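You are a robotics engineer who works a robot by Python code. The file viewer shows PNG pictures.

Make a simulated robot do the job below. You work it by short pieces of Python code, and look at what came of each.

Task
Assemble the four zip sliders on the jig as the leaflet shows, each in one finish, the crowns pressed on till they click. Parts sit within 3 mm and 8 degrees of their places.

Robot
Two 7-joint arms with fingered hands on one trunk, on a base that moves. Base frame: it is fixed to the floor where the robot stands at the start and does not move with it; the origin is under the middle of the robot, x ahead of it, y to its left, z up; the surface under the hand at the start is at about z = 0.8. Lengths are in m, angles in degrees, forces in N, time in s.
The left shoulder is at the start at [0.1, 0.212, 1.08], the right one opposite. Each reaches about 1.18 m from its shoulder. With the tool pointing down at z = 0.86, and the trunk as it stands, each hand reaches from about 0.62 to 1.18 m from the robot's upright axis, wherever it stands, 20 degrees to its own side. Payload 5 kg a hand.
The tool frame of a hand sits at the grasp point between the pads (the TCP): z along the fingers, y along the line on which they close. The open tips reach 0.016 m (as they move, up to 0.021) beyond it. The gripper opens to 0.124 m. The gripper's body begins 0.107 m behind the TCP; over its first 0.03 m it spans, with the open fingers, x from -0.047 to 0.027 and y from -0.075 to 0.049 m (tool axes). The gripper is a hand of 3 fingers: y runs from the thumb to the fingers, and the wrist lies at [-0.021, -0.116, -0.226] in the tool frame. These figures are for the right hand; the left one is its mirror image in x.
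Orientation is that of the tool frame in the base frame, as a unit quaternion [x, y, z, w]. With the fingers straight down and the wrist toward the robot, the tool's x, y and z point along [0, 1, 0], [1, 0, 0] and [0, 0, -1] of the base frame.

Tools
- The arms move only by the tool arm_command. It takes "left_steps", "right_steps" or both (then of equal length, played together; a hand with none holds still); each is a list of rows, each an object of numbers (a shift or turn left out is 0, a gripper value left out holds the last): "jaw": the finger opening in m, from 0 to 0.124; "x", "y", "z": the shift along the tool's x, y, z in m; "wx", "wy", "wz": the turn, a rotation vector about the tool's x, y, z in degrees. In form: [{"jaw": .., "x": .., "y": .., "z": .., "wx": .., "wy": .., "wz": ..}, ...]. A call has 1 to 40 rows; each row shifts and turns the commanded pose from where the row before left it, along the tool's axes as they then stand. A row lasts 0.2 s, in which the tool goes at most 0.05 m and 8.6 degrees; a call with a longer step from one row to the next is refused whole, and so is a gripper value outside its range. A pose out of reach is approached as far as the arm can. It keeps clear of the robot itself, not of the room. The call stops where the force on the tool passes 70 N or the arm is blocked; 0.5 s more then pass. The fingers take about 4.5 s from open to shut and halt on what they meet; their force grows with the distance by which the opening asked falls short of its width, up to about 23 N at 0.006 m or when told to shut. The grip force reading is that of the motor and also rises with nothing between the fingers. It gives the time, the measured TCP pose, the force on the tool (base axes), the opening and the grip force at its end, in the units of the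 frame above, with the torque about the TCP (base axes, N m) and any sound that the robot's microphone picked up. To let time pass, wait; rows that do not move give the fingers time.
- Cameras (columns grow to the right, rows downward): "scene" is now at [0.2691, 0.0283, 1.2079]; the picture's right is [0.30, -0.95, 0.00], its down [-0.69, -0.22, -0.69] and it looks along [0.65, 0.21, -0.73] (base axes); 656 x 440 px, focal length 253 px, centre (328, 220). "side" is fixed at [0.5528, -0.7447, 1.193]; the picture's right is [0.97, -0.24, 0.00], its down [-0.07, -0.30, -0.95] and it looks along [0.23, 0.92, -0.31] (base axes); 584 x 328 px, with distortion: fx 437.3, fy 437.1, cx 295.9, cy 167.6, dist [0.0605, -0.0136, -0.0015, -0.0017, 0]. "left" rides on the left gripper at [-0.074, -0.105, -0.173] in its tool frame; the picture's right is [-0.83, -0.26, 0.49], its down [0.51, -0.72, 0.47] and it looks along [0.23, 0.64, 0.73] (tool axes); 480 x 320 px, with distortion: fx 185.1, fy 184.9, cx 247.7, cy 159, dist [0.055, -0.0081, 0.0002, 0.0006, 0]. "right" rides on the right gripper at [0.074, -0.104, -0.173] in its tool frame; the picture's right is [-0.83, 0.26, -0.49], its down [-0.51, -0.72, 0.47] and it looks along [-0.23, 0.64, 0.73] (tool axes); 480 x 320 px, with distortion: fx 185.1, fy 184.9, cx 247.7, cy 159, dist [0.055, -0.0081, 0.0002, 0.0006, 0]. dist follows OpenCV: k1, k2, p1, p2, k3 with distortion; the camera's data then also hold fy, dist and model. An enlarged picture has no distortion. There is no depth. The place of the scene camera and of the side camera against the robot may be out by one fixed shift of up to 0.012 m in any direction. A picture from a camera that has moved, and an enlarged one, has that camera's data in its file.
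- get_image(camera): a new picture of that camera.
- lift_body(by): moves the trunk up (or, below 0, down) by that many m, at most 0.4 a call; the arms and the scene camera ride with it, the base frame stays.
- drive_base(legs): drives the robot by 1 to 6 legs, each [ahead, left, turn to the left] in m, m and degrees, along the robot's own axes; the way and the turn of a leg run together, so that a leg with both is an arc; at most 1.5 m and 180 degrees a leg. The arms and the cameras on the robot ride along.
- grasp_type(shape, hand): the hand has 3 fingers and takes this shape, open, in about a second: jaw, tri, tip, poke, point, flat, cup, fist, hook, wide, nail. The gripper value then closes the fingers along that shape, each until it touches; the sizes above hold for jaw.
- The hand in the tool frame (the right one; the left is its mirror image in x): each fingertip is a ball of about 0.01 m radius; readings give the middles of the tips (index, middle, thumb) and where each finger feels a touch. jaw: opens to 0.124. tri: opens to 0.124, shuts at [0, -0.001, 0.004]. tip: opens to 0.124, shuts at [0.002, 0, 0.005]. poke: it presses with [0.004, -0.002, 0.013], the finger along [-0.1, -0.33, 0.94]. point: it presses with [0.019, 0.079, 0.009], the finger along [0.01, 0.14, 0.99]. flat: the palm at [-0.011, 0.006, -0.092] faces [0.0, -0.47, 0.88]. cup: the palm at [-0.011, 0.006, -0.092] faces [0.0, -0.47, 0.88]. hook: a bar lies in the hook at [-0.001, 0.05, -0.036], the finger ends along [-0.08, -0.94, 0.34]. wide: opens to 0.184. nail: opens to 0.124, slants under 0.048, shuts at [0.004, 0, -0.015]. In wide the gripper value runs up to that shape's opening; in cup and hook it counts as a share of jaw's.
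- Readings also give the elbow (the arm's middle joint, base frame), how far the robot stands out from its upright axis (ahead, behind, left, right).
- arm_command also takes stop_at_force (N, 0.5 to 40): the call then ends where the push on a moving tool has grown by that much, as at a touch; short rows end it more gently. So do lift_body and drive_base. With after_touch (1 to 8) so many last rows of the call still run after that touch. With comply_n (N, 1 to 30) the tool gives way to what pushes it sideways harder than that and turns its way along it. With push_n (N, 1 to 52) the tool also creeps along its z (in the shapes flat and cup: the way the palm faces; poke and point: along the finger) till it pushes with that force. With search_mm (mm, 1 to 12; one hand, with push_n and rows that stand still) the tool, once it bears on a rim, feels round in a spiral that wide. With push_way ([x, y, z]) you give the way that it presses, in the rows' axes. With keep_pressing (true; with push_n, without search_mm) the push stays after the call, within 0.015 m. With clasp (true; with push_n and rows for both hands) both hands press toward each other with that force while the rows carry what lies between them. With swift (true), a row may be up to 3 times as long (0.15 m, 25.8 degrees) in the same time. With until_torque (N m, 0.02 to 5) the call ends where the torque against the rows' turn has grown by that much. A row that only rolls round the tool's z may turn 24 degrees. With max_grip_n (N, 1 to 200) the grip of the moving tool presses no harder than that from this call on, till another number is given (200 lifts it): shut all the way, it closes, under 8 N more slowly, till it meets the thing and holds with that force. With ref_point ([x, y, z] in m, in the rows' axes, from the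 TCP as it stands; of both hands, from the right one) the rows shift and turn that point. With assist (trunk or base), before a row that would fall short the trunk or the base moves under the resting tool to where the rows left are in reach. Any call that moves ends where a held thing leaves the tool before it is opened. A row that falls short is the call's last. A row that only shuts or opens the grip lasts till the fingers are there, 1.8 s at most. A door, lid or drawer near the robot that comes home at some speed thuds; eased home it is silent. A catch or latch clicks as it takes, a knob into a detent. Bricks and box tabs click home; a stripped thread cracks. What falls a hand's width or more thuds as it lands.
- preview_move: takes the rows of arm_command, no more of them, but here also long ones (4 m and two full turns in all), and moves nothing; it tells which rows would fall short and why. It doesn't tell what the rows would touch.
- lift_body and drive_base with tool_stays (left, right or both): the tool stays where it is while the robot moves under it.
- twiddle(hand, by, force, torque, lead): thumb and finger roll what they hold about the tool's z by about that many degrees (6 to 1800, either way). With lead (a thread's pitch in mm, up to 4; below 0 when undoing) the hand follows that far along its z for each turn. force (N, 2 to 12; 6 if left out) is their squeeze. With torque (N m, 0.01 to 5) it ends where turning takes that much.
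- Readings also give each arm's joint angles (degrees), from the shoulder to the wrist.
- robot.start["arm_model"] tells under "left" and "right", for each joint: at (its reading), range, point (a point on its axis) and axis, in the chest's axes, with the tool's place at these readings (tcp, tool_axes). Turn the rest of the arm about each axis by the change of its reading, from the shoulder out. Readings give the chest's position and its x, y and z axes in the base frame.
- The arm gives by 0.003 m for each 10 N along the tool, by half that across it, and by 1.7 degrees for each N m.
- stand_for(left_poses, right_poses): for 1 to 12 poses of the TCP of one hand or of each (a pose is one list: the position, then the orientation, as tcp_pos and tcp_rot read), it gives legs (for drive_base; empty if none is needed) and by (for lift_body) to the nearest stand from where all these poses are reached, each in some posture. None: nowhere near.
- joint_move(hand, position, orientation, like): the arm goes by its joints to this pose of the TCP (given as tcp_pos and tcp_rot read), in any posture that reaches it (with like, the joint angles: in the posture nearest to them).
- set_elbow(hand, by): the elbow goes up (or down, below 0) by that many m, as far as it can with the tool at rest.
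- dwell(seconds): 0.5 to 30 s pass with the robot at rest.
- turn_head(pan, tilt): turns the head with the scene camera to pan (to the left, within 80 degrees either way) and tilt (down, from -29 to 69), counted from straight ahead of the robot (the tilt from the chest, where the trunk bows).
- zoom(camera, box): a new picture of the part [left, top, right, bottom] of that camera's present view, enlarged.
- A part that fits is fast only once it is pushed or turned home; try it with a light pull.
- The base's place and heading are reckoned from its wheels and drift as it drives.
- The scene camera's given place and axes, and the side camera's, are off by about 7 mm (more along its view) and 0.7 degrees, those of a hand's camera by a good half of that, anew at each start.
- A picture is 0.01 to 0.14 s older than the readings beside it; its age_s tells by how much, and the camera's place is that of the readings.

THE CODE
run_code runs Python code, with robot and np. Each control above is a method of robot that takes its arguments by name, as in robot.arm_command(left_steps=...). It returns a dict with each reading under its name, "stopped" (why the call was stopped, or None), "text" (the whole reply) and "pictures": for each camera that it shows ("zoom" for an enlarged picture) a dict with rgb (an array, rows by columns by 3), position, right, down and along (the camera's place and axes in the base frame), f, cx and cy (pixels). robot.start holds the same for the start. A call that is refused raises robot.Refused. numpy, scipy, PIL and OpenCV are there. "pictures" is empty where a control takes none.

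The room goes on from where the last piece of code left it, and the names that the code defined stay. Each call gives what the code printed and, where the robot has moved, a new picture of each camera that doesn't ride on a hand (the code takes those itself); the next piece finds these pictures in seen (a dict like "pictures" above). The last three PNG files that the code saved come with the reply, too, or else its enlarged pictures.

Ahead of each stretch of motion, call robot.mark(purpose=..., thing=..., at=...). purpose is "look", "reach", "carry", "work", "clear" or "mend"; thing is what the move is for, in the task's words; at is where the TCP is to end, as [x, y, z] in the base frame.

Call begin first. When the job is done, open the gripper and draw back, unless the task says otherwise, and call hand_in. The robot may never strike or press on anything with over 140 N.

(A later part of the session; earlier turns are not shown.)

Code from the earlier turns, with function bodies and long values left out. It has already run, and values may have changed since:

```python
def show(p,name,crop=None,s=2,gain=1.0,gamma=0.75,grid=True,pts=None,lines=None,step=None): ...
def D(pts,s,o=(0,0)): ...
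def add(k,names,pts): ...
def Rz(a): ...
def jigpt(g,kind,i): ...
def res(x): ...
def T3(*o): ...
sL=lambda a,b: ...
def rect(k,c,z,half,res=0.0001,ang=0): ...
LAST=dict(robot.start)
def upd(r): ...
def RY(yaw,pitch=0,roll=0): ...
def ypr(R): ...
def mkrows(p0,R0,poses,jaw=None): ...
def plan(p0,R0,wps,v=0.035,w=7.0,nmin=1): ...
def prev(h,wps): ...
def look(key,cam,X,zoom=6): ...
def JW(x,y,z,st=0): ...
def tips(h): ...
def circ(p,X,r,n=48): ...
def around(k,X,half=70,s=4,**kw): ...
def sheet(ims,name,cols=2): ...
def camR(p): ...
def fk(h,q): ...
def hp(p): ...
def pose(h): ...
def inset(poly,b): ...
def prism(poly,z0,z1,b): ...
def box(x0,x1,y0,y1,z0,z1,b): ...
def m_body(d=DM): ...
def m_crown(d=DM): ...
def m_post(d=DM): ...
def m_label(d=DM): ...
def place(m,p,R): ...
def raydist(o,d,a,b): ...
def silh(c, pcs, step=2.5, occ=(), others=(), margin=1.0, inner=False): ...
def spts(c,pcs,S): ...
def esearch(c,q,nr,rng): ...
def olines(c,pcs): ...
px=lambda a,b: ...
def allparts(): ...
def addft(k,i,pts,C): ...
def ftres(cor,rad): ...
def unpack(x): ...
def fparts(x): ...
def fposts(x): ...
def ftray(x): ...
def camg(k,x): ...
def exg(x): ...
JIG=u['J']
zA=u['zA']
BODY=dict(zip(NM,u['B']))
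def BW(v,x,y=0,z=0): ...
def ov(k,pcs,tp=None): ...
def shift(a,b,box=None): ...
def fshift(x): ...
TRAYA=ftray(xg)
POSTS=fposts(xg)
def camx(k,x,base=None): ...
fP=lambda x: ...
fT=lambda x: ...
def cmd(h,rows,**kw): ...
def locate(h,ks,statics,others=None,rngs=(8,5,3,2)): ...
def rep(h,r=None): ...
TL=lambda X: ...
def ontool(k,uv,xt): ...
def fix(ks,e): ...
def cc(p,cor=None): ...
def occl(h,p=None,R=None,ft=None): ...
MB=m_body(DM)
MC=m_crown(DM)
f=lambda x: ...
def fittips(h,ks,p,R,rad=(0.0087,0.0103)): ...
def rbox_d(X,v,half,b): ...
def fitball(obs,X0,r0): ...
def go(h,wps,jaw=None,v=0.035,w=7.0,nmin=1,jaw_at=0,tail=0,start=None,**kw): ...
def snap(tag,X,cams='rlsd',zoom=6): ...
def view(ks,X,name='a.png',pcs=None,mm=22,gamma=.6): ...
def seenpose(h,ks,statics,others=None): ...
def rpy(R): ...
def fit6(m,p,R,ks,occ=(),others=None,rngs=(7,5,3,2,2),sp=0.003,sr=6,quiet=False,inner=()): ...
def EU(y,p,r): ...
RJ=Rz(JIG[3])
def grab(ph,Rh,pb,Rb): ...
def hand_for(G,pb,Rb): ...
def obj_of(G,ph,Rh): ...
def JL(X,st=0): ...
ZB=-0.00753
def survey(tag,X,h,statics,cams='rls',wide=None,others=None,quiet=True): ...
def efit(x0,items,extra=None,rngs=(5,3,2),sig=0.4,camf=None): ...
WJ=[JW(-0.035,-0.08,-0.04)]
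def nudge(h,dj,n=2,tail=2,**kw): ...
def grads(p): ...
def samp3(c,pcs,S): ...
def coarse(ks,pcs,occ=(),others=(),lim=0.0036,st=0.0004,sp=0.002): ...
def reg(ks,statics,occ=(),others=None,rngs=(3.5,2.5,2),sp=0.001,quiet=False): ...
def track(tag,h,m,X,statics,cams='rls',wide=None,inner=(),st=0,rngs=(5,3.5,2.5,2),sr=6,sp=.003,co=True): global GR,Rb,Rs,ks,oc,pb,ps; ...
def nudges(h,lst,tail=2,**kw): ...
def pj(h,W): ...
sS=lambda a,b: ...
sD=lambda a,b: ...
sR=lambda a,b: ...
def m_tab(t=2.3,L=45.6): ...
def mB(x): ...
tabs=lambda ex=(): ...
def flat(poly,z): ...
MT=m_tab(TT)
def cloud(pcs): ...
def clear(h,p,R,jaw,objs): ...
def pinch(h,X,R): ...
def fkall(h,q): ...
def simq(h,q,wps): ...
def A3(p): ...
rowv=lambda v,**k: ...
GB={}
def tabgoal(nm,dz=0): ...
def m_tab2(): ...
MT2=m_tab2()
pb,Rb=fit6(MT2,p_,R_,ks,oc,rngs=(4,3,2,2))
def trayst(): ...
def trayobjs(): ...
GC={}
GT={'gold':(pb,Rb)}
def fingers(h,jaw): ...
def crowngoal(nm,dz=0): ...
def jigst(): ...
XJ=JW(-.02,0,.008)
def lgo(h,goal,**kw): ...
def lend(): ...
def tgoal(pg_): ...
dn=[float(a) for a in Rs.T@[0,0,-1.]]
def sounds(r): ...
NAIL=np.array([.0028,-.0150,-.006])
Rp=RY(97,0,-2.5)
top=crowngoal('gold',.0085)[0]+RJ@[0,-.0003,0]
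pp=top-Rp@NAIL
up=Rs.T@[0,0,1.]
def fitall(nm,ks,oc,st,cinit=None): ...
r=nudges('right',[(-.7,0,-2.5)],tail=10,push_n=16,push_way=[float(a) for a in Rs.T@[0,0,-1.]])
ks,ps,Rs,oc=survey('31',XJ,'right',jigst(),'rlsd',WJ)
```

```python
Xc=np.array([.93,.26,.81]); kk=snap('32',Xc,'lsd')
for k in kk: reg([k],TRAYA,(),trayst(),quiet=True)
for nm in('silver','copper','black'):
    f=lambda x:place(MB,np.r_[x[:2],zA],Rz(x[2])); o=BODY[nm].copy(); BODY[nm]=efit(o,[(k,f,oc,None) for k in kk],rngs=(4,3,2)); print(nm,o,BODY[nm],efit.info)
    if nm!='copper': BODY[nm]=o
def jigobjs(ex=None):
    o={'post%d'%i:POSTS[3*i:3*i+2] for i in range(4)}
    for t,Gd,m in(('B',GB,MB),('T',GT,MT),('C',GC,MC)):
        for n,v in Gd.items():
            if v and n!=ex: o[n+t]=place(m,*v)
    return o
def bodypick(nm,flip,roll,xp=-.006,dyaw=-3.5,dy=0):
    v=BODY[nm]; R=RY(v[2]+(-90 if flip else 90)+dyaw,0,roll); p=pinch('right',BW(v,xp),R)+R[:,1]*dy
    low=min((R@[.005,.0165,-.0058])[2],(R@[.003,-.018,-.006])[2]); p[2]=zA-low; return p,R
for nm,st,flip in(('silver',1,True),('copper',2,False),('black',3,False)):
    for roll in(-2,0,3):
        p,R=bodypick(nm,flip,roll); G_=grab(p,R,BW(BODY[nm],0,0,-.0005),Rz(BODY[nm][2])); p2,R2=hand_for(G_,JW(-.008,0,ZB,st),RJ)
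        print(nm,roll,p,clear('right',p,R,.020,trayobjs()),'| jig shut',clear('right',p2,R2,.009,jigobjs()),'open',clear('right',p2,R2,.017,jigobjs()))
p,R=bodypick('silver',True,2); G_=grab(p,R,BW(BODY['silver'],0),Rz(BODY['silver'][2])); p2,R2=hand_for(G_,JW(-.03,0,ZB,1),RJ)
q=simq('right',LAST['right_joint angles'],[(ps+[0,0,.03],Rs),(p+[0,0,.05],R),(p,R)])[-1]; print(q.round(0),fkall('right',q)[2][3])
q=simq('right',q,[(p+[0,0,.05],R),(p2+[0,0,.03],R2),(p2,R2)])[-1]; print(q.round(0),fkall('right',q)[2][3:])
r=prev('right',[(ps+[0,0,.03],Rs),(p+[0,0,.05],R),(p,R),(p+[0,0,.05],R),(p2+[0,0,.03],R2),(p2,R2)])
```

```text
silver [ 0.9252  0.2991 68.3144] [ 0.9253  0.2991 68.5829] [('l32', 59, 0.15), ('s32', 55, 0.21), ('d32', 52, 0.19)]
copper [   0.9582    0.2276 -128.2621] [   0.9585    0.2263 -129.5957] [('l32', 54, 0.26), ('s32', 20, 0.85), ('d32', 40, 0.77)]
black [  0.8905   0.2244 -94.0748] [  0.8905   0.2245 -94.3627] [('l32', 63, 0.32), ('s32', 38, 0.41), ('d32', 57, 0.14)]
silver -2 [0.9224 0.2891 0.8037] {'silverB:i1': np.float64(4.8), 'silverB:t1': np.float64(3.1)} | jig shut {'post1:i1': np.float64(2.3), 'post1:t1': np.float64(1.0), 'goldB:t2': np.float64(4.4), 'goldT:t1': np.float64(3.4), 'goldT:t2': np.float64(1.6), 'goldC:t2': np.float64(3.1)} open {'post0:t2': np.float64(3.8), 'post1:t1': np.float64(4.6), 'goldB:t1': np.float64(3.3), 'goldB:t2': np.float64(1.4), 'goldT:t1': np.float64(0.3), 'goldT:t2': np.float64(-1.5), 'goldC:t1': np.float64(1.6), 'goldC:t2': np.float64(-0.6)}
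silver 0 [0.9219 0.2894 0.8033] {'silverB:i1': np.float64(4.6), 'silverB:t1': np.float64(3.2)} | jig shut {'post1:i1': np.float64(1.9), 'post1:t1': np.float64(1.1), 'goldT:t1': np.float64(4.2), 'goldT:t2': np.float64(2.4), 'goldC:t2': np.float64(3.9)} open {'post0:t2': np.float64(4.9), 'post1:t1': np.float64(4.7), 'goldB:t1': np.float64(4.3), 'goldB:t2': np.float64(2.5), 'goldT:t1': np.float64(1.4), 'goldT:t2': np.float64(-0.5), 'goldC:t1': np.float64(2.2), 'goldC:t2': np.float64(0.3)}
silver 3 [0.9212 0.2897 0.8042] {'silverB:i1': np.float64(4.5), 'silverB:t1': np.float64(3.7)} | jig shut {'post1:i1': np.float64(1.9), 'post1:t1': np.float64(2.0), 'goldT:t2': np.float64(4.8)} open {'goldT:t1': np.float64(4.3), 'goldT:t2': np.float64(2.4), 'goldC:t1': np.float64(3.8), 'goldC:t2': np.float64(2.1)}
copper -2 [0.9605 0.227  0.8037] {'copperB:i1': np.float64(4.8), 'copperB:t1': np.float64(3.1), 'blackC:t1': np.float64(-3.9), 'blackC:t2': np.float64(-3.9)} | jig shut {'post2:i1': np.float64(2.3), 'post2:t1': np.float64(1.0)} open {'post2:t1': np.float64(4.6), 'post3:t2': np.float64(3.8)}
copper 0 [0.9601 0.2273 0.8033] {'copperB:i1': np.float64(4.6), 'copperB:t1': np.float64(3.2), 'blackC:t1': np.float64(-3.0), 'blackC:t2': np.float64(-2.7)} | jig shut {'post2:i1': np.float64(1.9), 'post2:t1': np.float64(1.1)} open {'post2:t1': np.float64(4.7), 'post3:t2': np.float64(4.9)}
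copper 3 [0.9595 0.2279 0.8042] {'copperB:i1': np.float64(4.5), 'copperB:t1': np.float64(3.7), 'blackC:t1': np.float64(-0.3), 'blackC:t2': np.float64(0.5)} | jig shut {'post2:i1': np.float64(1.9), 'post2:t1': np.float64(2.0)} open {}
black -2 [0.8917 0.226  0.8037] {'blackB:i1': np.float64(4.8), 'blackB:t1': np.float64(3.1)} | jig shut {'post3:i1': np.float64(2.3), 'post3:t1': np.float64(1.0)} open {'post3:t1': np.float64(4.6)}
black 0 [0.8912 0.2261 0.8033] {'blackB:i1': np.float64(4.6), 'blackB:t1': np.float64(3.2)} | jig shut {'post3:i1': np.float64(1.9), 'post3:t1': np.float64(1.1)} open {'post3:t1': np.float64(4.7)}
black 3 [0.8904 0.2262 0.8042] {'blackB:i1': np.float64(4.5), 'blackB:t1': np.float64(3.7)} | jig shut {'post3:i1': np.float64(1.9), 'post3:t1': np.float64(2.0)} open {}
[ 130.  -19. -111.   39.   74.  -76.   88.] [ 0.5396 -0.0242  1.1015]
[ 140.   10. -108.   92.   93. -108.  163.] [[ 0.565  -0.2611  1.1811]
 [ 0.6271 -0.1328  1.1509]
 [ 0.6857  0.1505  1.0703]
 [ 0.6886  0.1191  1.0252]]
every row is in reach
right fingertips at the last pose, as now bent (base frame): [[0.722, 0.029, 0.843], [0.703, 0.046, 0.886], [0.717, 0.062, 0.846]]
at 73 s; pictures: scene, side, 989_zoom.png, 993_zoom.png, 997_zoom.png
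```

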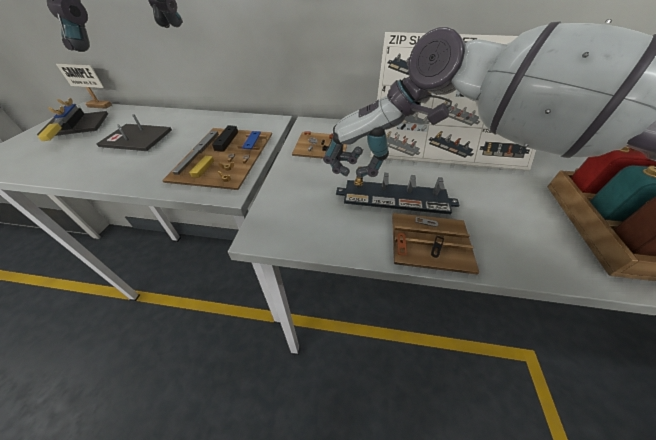

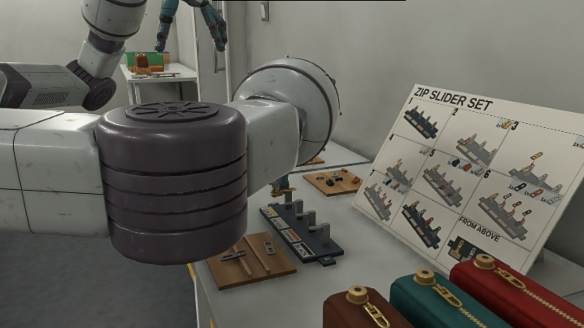

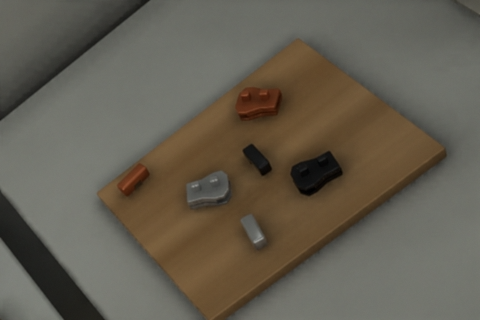

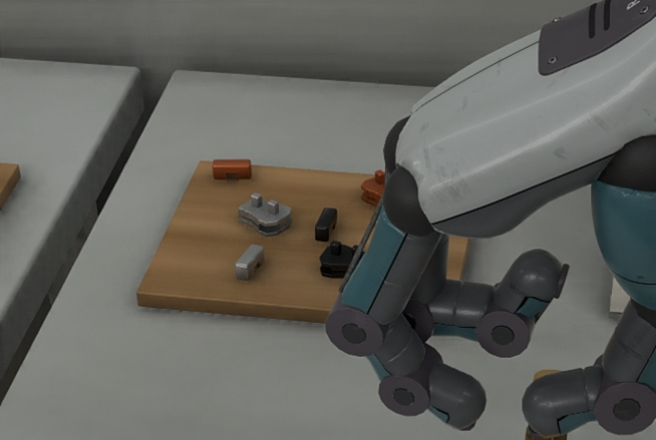

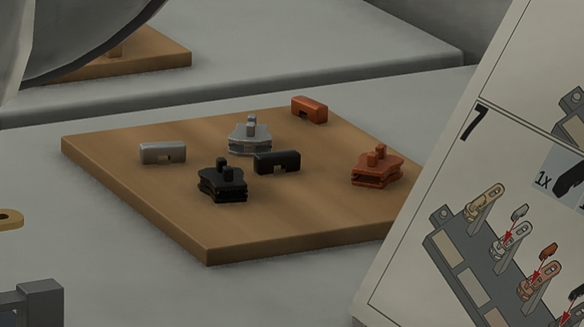

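```python
pg,Rg=bodypick('silver',True,1.3,xp=-.007)
robot.mark(purpose='reach',thing='silver slider body',at=A3(pg))
r=go('right',[(ps+[0,0,.028],Rs),(pg+[-.05,-.04,.08],RY(10)),(pg+[0,0,.028],Rg)],v=.03,start=(ps-[0,0,.005],Rs),jaw=0.020,jaw_at=4,tail=1)
XC=BW(BODY['silver'],-.008,0,.005)
ks,ps,Rs,oc=survey('33',XC,'right',trayst(),cams='r',wide=[np.array([.95,.31,.81]),np.array([.88,.27,.81])])
view(ks,XC,pcs=trayst(),mm=40)
ks2=snap('33j',XJ,'lsd')
for k in ks2: reg([k],POSTS,(),jigst()[12:],quiet=True)
fitall('gold',ks2,(),0); view(ks2,JW(-.012,0,.002),'b.png',mm=26)
```

```text
right t 77.5 stop None p [0.9202 0.2903 0.8277] ypr [-25.62   0.01   1.37] F [-0.2, 0.0, -0.3] gap 0.0177 grip 0.0 
  tips [[0.0052, 0.0193, -0.0136], [-0.0126, -0.0044, -0.0569], [0.0029, -0.0208, -0.016]] q [126.0, -17.4, -94.1, 40.2, 57.4, -83.7, 86.0]
r reg [ 0.09 -0.74 -0.91] [(88, 0.15), (111, 0.16), (17, 0.31)]
seen [0.9203 0.2896 0.8267] [-25.62   0.01   1.37]
r33 crop origin 78 0 s 2.1875
gold body [-8.84 -0.31 -7.87] [ 0.3  0.2 -0.4] [(64, 0.25), (47, 0.21), (49, 0.08)]
  tab [-20.65  -0.91   0.24] [ 0.7 -0.1  1.5] [(176, 0.45), (131, 0.3), (128, 0.18)]
  crown [-20.58  -0.07   0.05] [0.2 0.8 4. ] over body [-11.76   0.26   0.19] [(43, 0.4), (40, 0.23), (50, 0.24)]
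l33j crop origin 162 94 s 5.384615384615385
s33j crop origin 260 148 s 5.072463768115942
d33j crop origin 238 103 s 4.861111111111111
at 78 s; pictures: scene, side, a.png, b.png
```

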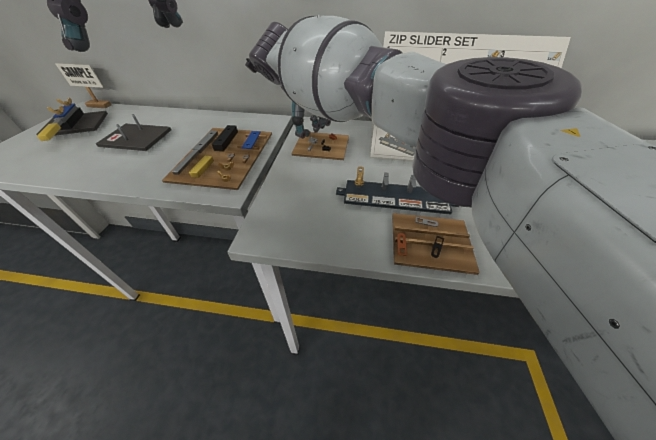

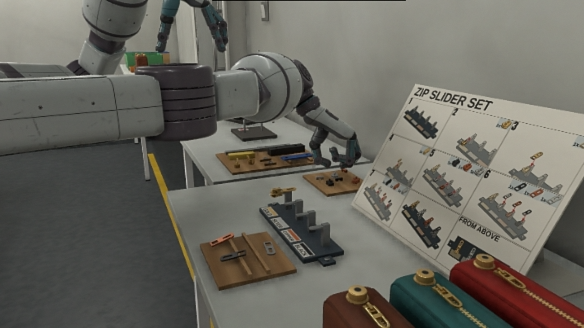

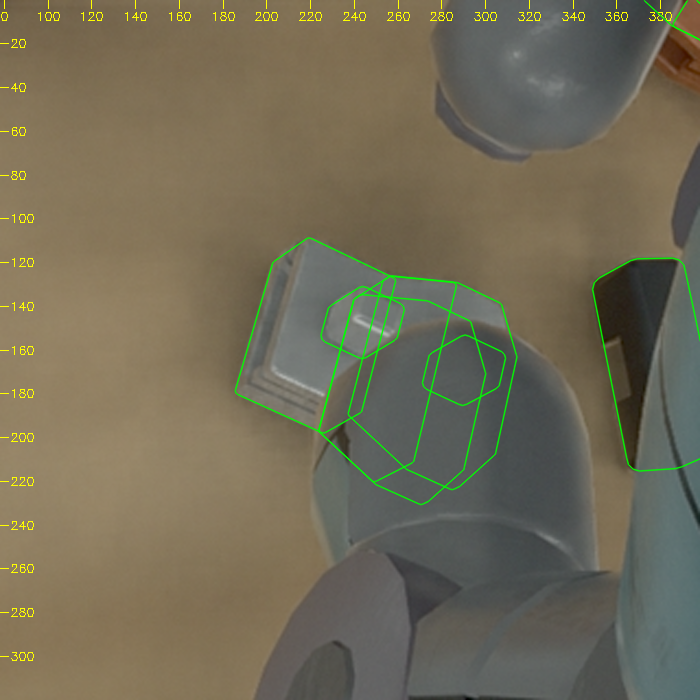

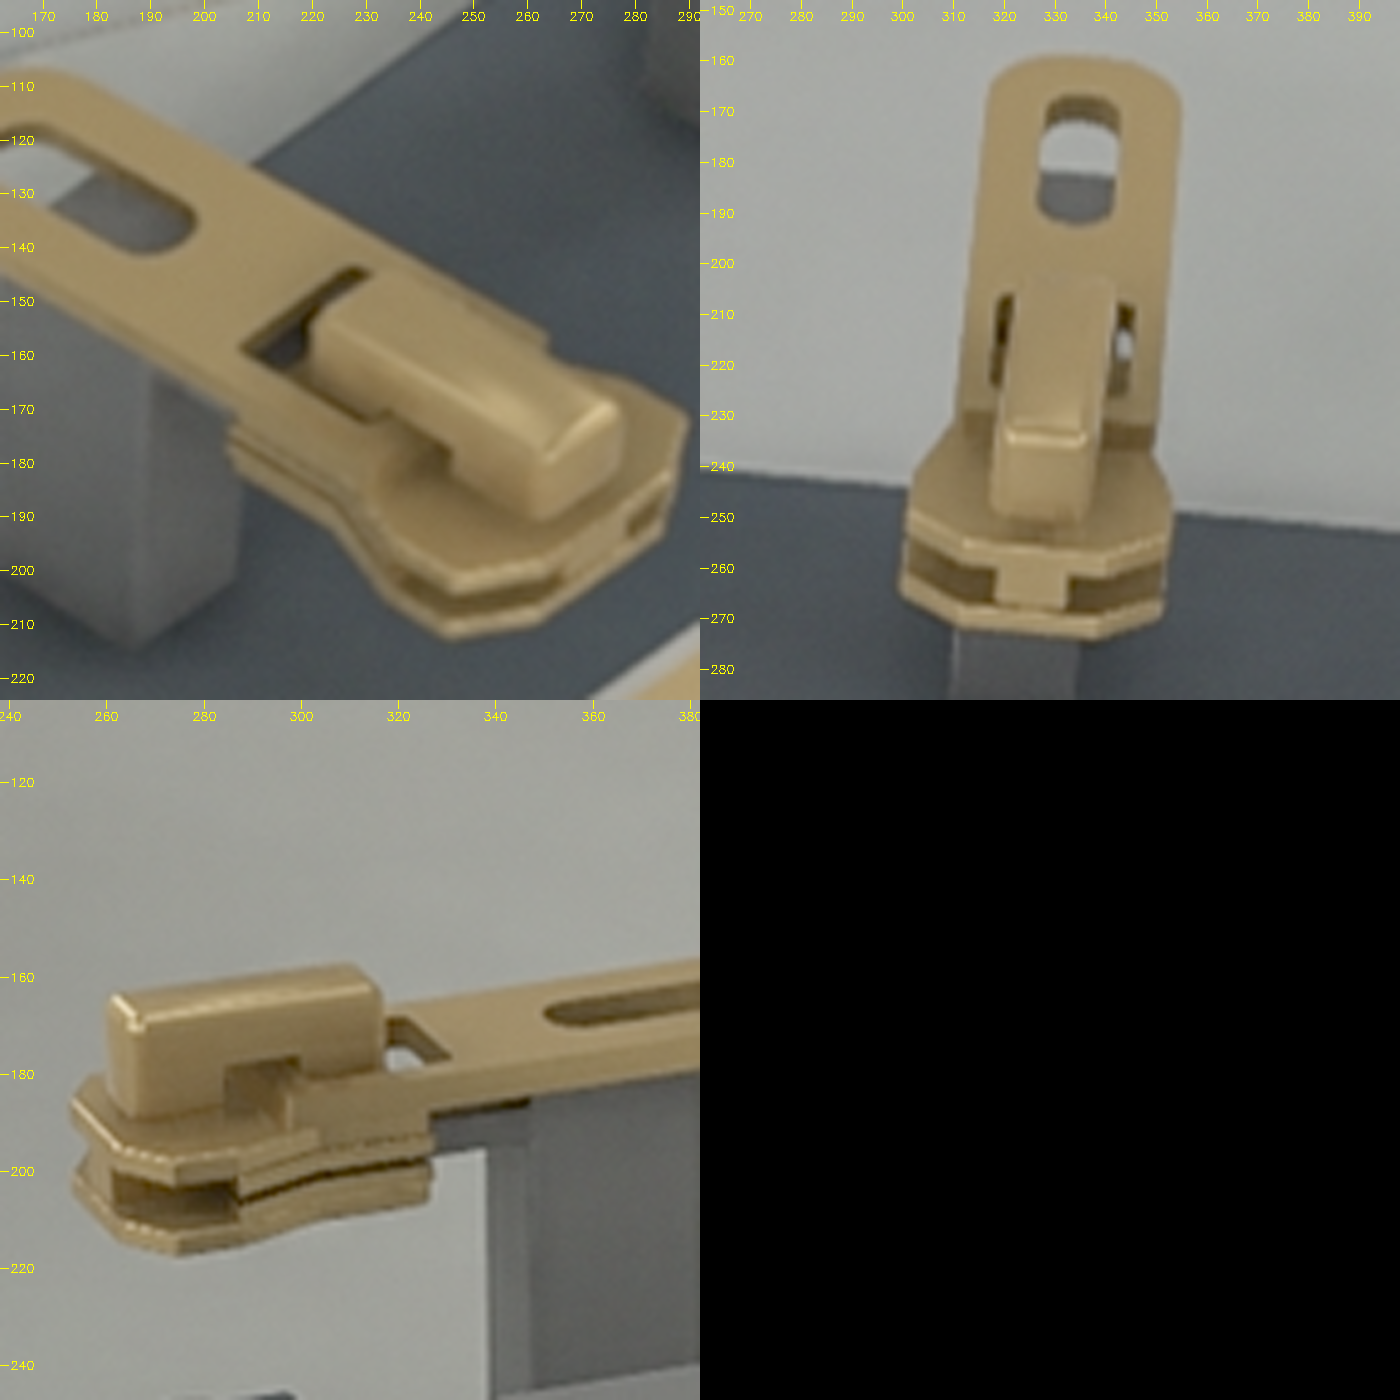

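```python
r=lgo('right',[(pg+[0,0,.0008],Rg)],v=.008,stop_at_force=4)
r=cmd('right',[{'z':0.0}]*3,push_n=3)
ks,ps,Rs,oc=survey('34',XC,'right',trayst(),cams='rd',wide=[np.array([.95,.31,.81])]); print(pg,TL(BW(BODY['silver'],-.007)))
view(ks,XC,mm=30)
```

```text
right t 78.8 stop None p [0.9205 0.2887 0.8062] ypr [-25.01   0.     1.38] F [0.3, 0.6, 0.7] gap 0.0177 grip 0.1 
  tips [[0.0052, 0.0193, -0.0136], [-0.0126, -0.0044, -0.0569], [0.0029, -0.0208, -0.016]] q [124.4, -17.3, -94.4, 40.0, 56.2, -82.4, 86.0]
right t 79.8 stop None p [0.922  0.2887 0.8037] ypr [-25.12   0.16   1.3 ] F [1.7, -1.1, 3.0] gap 0.0197 grip 0.0 
  tips [[0.0055, 0.0204, -0.015], [-0.0126, -0.0044, -0.0569], [0.0029, -0.0208, -0.016]] q [124.2, -17.3, -94.4, 39.9, 56.0, -82.2, 86.0]
  extra {'right_mean force': [0.46, -0.11, 1.53], 'right_touch': [[0.0098, 0.0134, -0.0051], None, None]}
r reg [-0.12 -0.09 -0.02] [(82, 0.23), (110, 0.26)]
d reg [ 0.29  0.01 -0.16] [(220, 0.26), (221, 0.29)]
seen [0.9218 0.2886 0.8037] [-25.12   0.16   1.3 ]
[0.9213 0.2886 0.8037] [ 4.  -1.1 -5.4]
r34 crop origin 77 0 s 2.1875
d34 crop origin 225 97 s 5.223880597014926
at 80 s; pictures: scene, side, a.png
```

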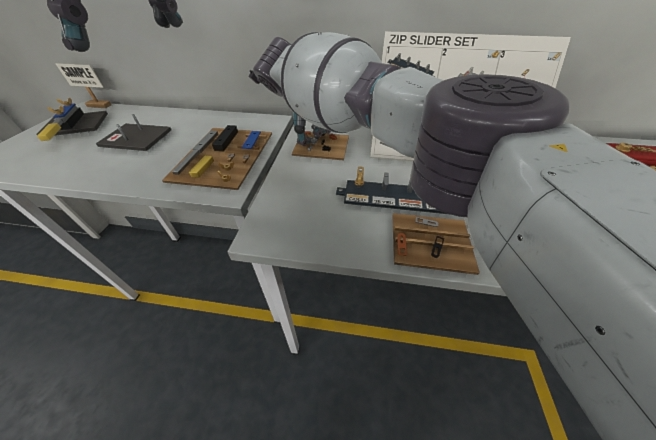

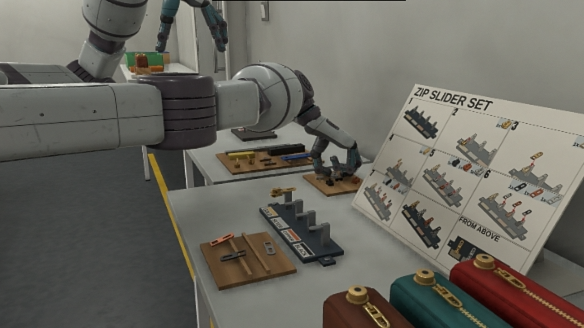

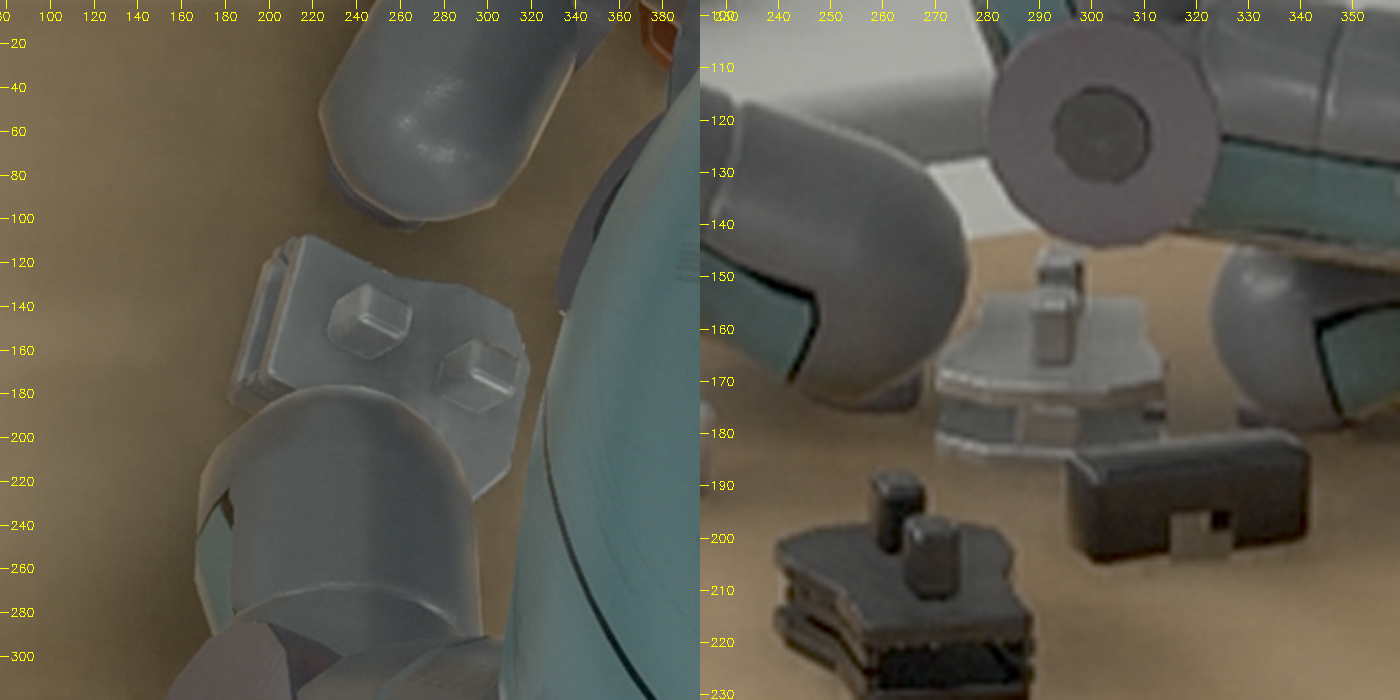

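```python
r=cmd('right',[{'jaw':0.0}],push_n=3.5,max_grip_n=6)
robot.mark(purpose='carry',thing='silver slider body',at=A3(JW(-0.019,0,-0.012,1)))
r=cmd('right',[{'z':-0.004},{'z':-0.008},{'z':-0.008},{'z':-0.008}])
GR=grab(ps,Rs,BW(BODY['silver'],0,0,-.001),Rz(BODY['silver'][2])); GB['silver']=None
track('35','right',MB,XC+[0,0,.025],trayst()+TRAYA,cams='rsd',wide=[np.array([.95,.31,.81]),np.array([.9,.24,.81])],inner=(4,5))
print(GR[0]*1000,rpy(Rb))
view(ks,XC+[0,0,.025],pcs=place(MB,pb,Rb),mm=24)
```

```text
right t 80.9 stop None p [0.9218 0.2887 0.8034] ypr [-25.12   0.15   1.33] F [0.4, 0.2, 2.4] gap 0.0128 grip 6.4 
  tips [[0.0044, 0.0167, -0.0152], [-0.0115, -0.0045, -0.0633], [0.0031, -0.0179, -0.0171]] q [124.2, -17.3, -94.4, 39.9, 56.0, -82.2, 86.0]
  extra {'right_touch': [[0.0028, 0.0097, -0.0065], None, [-0.0006, -0.0094, -0.0102]]}
right t 82.2 stop None p [0.9213 0.2883 0.8313] ypr [-25.09  -0.03   1.4 ] F [0.2, -0.7, -0.1] gap 0.0122 grip 5.9 
  tips [[0.0054, 0.0148, -0.0139], [-0.0115, -0.004, -0.0711], [0.0028, -0.0167, -0.0171]] q [125.8, -17.0, -92.9, 40.3, 56.3, -83.8, 85.1]
  extra {'right_touch': [[0.0013, 0.0076, -0.0082], None, [-0.001, -0.0083, -0.0088]]}
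r reg [ 1.48 -1.24 -1.49] [(162, 0.06), (59, 0.04)]
s reg [-1.29 -1.09  1.07] [(300, 0.23), (300, 0.19), (301, 0.2)]
d reg [ 0.25 -0.27 -0.03] [(245, 0.11), (339, 0.07), (335, 0.08)]
seen [0.9228 0.2871 0.8299] [-25.09  -0.03   1.4 ]
fit [0.9271 0.2972 0.8357] ypr [67.7  2.3  2.2] sd [0.02 0.02 0.03] [0.2 0.2 0.1] [('r35', 53, 0.25), ('s35', 37, 0.29), ('d35', 37, 0.3), ('r35', 33, 0.4), ('s35', 20, 0.57), ('d35', 14, 0.45)]
pred [205.19 157.55 -19.36] [59.6  0.2  0.1] fit [206.03 157.08 -17.93] [58.9  2.3  2.2]
[11.0264 -0.5629 -5.8483] [67.6757  2.2915  2.2303]
r35 crop origin 112 38 s 2.734375
s35 crop origin 278 169 s 7.142857142857143
d35 crop origin 240 110 s 6.481481481481482
at 82 s; pictures: scene, side, a.png
```

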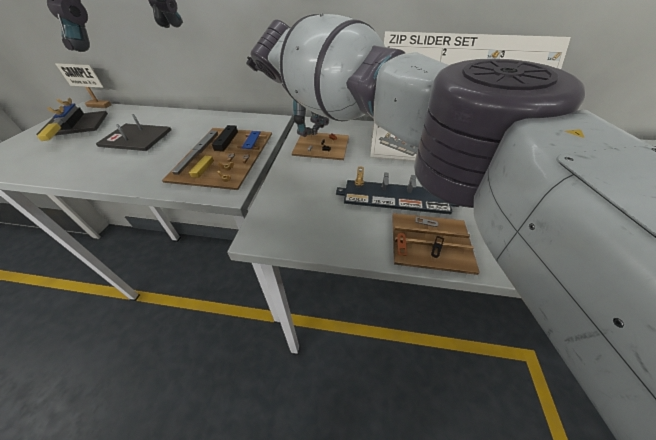

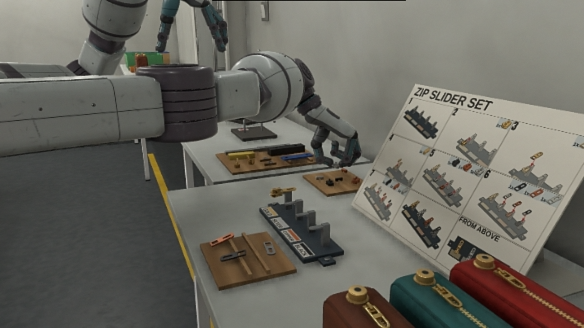

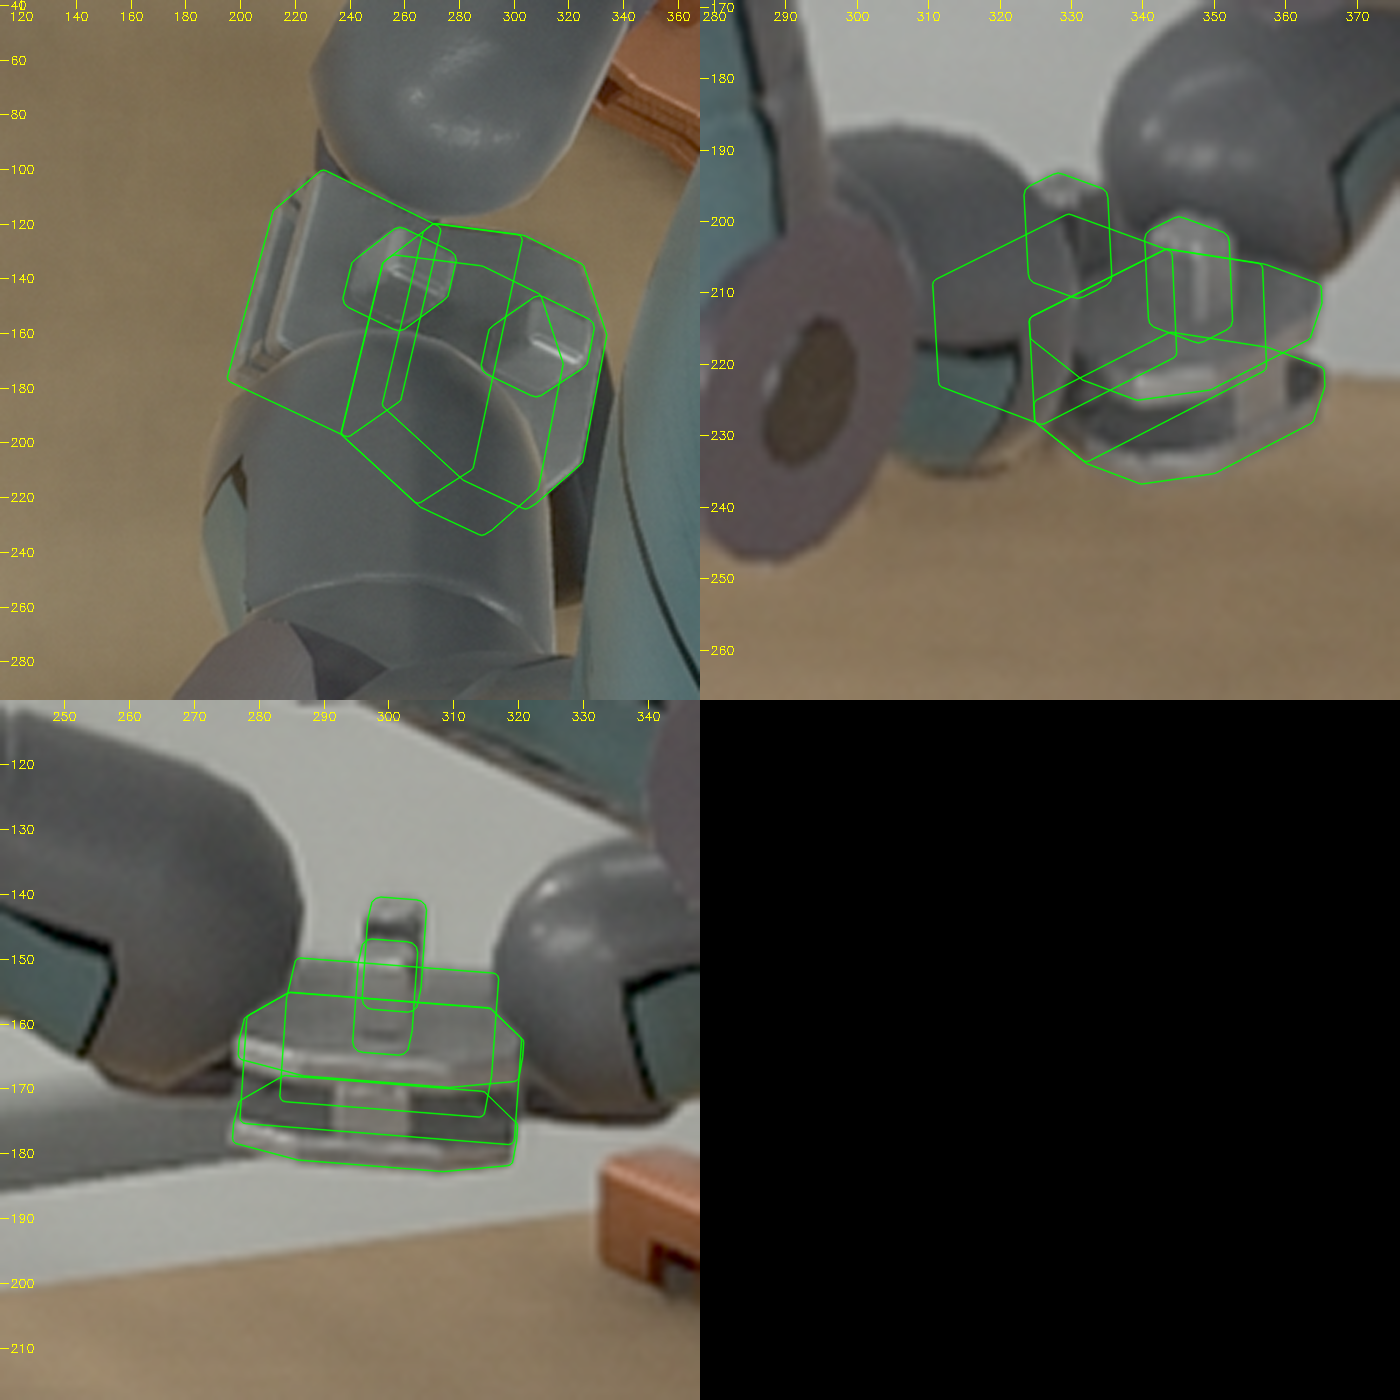

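```python
RB=RJ@EU(0,0.5,1.0)
for x_ in(-.03,-.02,-.008): print(x_,clear('right',*hand_for(GR,JW(x_,0,ZB,1),RB),.011,jigobjs()))
print('open',clear('right',*hand_for(GR,JW(-.008,0,ZB,1),RB),.016,jigobjs()))
pt,Rt=hand_for(GR,JW(-0.0295,0,ZB,1),RB); print(pt,ypr(Rt))
r=lgo('right',[(ps+[-.04,-.04,.05],RY(-38)),(pt+[-.005,0.015,0.04],Rt),(pt+RJ@[-.003,0,.008],Rt),(pt,Rt)],v=.025,w=6,tail=2)
XJ=JW(-.033,0,-.003,1); WJ=[JW(-.02,-.1,-.03)]
track('36','right',MB,XJ,jigst(),cams='rsd',wide=WJ,inner=(4,5),st=1); lend(); print('mouth',JL(pb+Rb@[0,0,.00385],1))
ks+=snap('36',XJ,'l'); view(ks,XJ,pcs=place(MB,pb,Rb)+POSTS[3:5],mm=28)
```

```text
-0.03 {'goldB:t2': np.float64(3.8), 'goldC:t2': np.float64(4.3)}
-0.02 {'post1:i1': np.float64(3.1), 'post1:t1': np.float64(3.2), 'goldB:t1': np.float64(3.0), 'goldB:t2': np.float64(1.1), 'goldT:t1': np.float64(4.5), 'goldT:t2': np.float64(2.7), 'goldC:t1': np.float64(3.6), 'goldC:t2': np.float64(1.6)}
-0.008 {'post1:i1': np.float64(2.1), 'post1:t1': np.float64(2.1), 'goldB:t1': np.float64(4.5), 'goldB:t2': np.float64(2.7), 'goldT:t1': np.float64(2.2), 'goldT:t2': np.float64(0.4), 'goldC:t1': np.float64(3.7), 'goldC:t2': np.float64(1.7)}
open {'post0:t2': np.float64(4.4), 'post1:i1': np.float64(4.5), 'post1:t1': np.float64(4.4), 'goldB:t1': np.float64(3.0), 'goldB:t2': np.float64(1.2), 'goldT:t1': np.float64(0.5), 'goldT:t2': np.float64(-1.4), 'goldC:t1': np.float64(1.3), 'goldC:t2': np.float64(-0.5)}
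[0.7167 0.0451 0.8399] [-83.9415   1.8185   0.26  ]
right t 86.2 stop None p [0.7169 0.0447 0.8399] ypr [-83.76   1.86   0.38] F [0.0, 0.7, 0.1] gap 0.0122 grip 6.1 
  tips [[0.0054, 0.0148, -0.0139], [-0.0115, -0.004, -0.0711], [0.0028, -0.0167, -0.0171]] q [145.2, 7.5, -114.8, 93.2, 96.3, -102.4, 163.3]
  extra {'right_mean force': [0.16, -0.02, -0.14], 'right_touch': [[0.0003, 0.0086, -0.0082], None, [-0.0014, -0.0087, -0.0074]]}
r reg [1.7  0.93 0.24] [(308, 0.18), (449, 0.21)]
s reg [-0.09  0.05  0.05] [(683, 0.09), (769, 0.08)]
d reg [-0.   -0.09  0.06] [(498, 0.09), (787, 0.11)]
seen [0.7186 0.0457 0.8401] [-83.76   1.86   0.38]
fit [0.7291 0.0468 0.8455] ypr [8.8 0.6 0.2] sd [0.02 0.02 0.03] [0.2 0.2 0.2] [('r36', 46, 0.45), ('s36', 53, 0.21), ('d36', 35, 0.42), ('r36', 34, 0.43), ('s36', 26, 0.74), ('d36', 15, 0.94)]
pred [-27.47   0.24  -7.28] [0.2 0.5 1.1] fit [-27.76  -0.29  -8.16] [0.  0.6 0.2]
move err [2.03 0.22 0.24] [ 0.12 -0.05  0.19] dq [ 19.4  24.5 -21.9  52.9  40.  -18.6  78.2]
mouth [-27.72  -0.31  -4.31]
r36 crop origin 101 11 s 2.348993288590604
s36 crop origin 251 140 s 4.545454545454546
d36 crop origin 209 80 s 4.216867469879518
l36 crop origin 170 89 s 4.794520547945205
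at 86 s; pictures: scene, side, a.png
```

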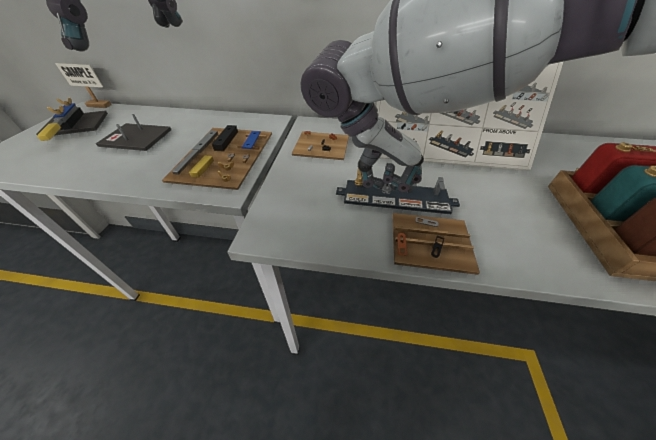

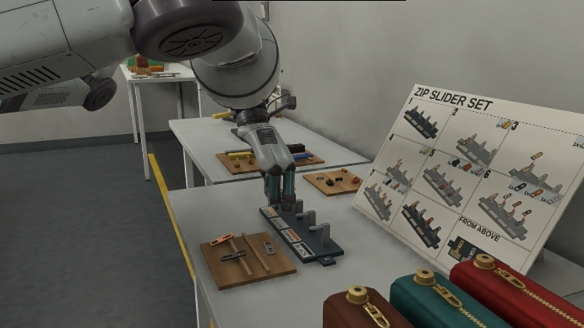

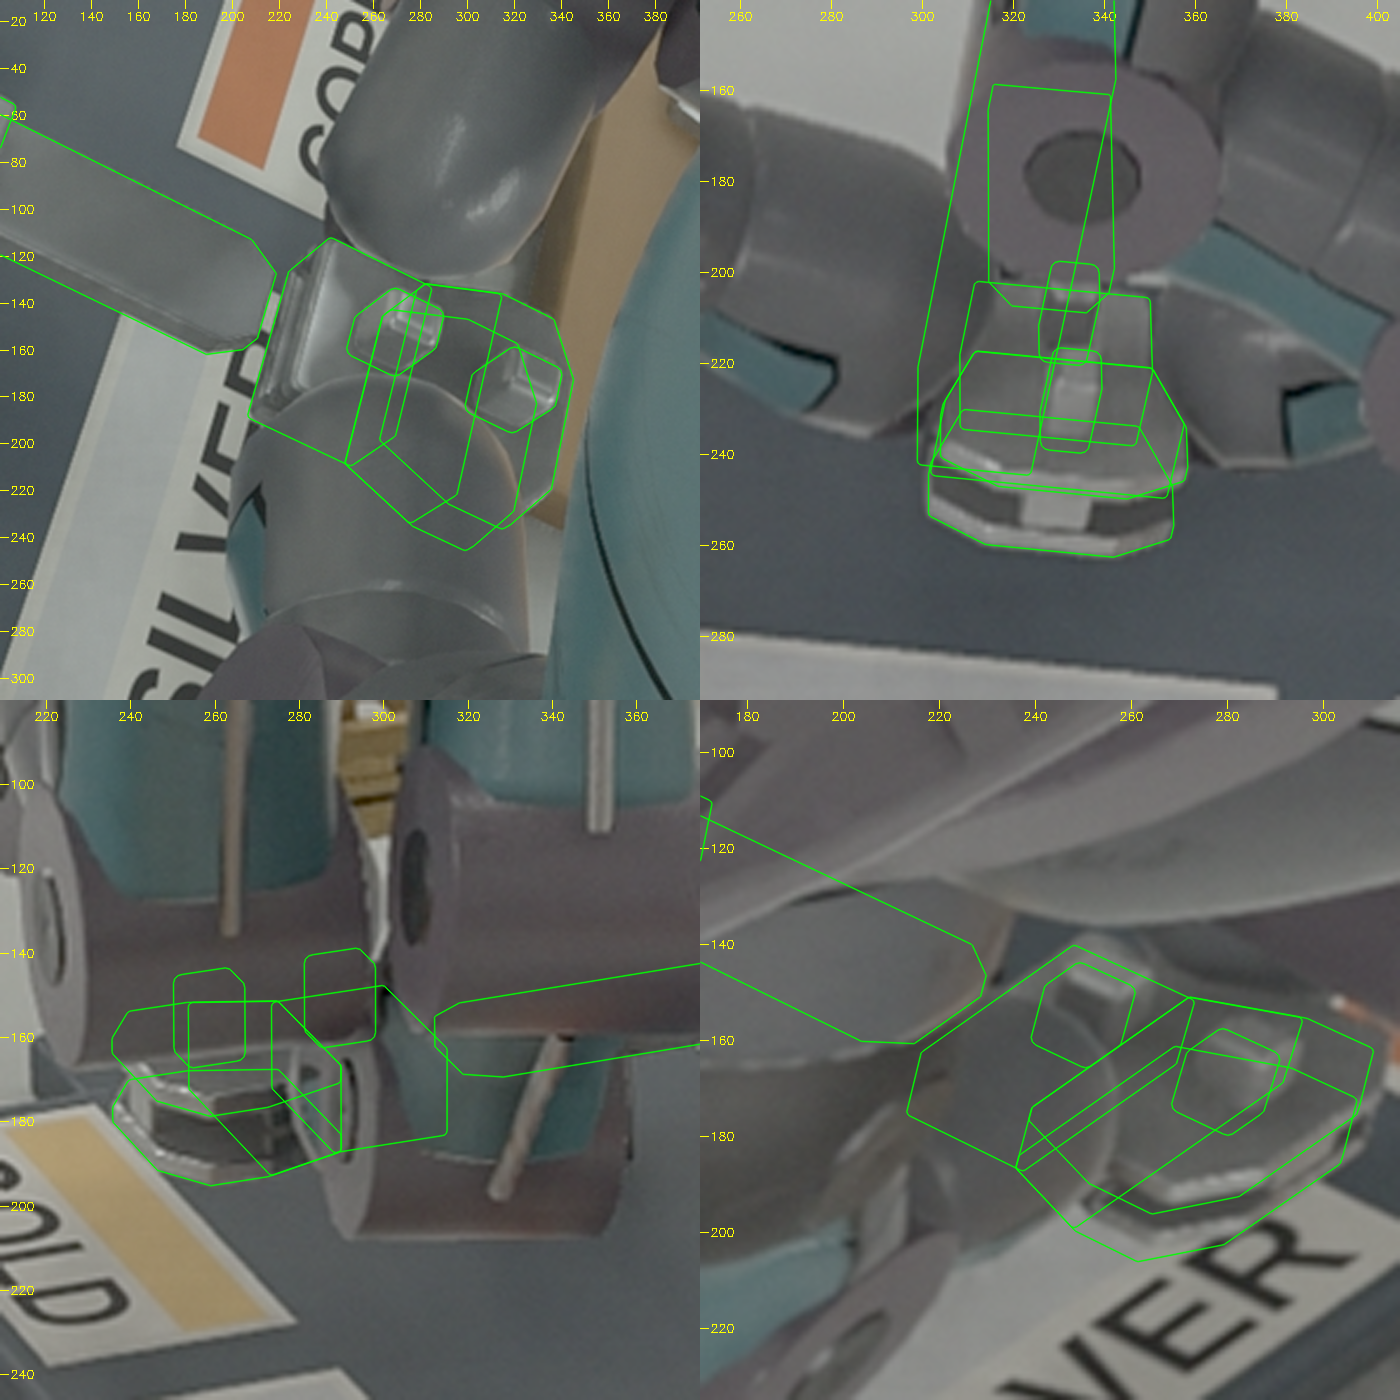

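```python
def mouth(st): m=JL(pb+Rb@[0,0,.00385],st); print('mouth',m); return m
def dgo(d,**kw): return lgo('right',[(ps+RJ@np.array(d)/1000,Rs)],**kw)
r=dgo((1.5,0.1,0.6),v=.002,tail=2)
track('37','right',MB,XJ,jigst(),cams='rsd',wide=WJ,inner=(4,5),st=1,sr=2); lend(); m=mouth(1)
view(ks[:2],XJ,pcs=place(MB[:1]+MB[2:3],pb,Rb),mm=24)
```

```text
right t 87.2 stop None p [0.7191 0.0453 0.8408] ypr [-83.84   1.75   0.29] F [0.0, 0.1, -0.1] gap 0.0087 grip 5.0 
  tips [[0.0057, 0.0127, -0.0145], [-0.0124, -0.0034, -0.0708], [0.0029, -0.0152, -0.0169]] q [145.2, 7.5, -114.8, 93.1, 96.3, -102.4, 163.2]
  extra {'right_mean force': [-0.11, 0.13, -0.35], 'right_touch': [[0.0003, 0.0051, -0.0079], None, [0.0024, -0.0103, -0.0058]]}
r reg [ 0.65  0.32 -1.15] [(292, 0.21), (428, 0.28)]
s reg [-0.17  0.02  0.06] [(699, 0.09), (778, 0.08)]
d reg [-0.01 -0.1   0.07] [(506, 0.1), (794, 0.12)]
seen [0.7197 0.0456 0.8396] [-83.84   1.75   0.29]
fit [0.7267 0.0467 0.8412] ypr [ 6.4  5.8 -8.1] sd [0.03 0.02 0.03] [0.3 0.3 0.3] [('r37', 38, 0.15), ('s37', 53, 0.45), ('d37', 47, 0.67), ('s37', 30, 0.43), ('d37', 10, 0.59)]
pred [-26.66  -0.5   -8.68] [-0.1  0.7  0.1] fit [-30.18   0.03 -12.48] [-2.3  5.8 -8.1]
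move err [-0.41 -0.3  -1.11] [-0.08  0.11 -0.08] dq [ 0.   0.   0.  -0.1  0.   0.  -0.1]
mouth [-29.77   0.56  -8.69]
r37 crop origin 116 29 s 2.734375
s37 crop origin 262 151 s 5.303030303030303
at 87 s; pictures: scene, side, a.png
```

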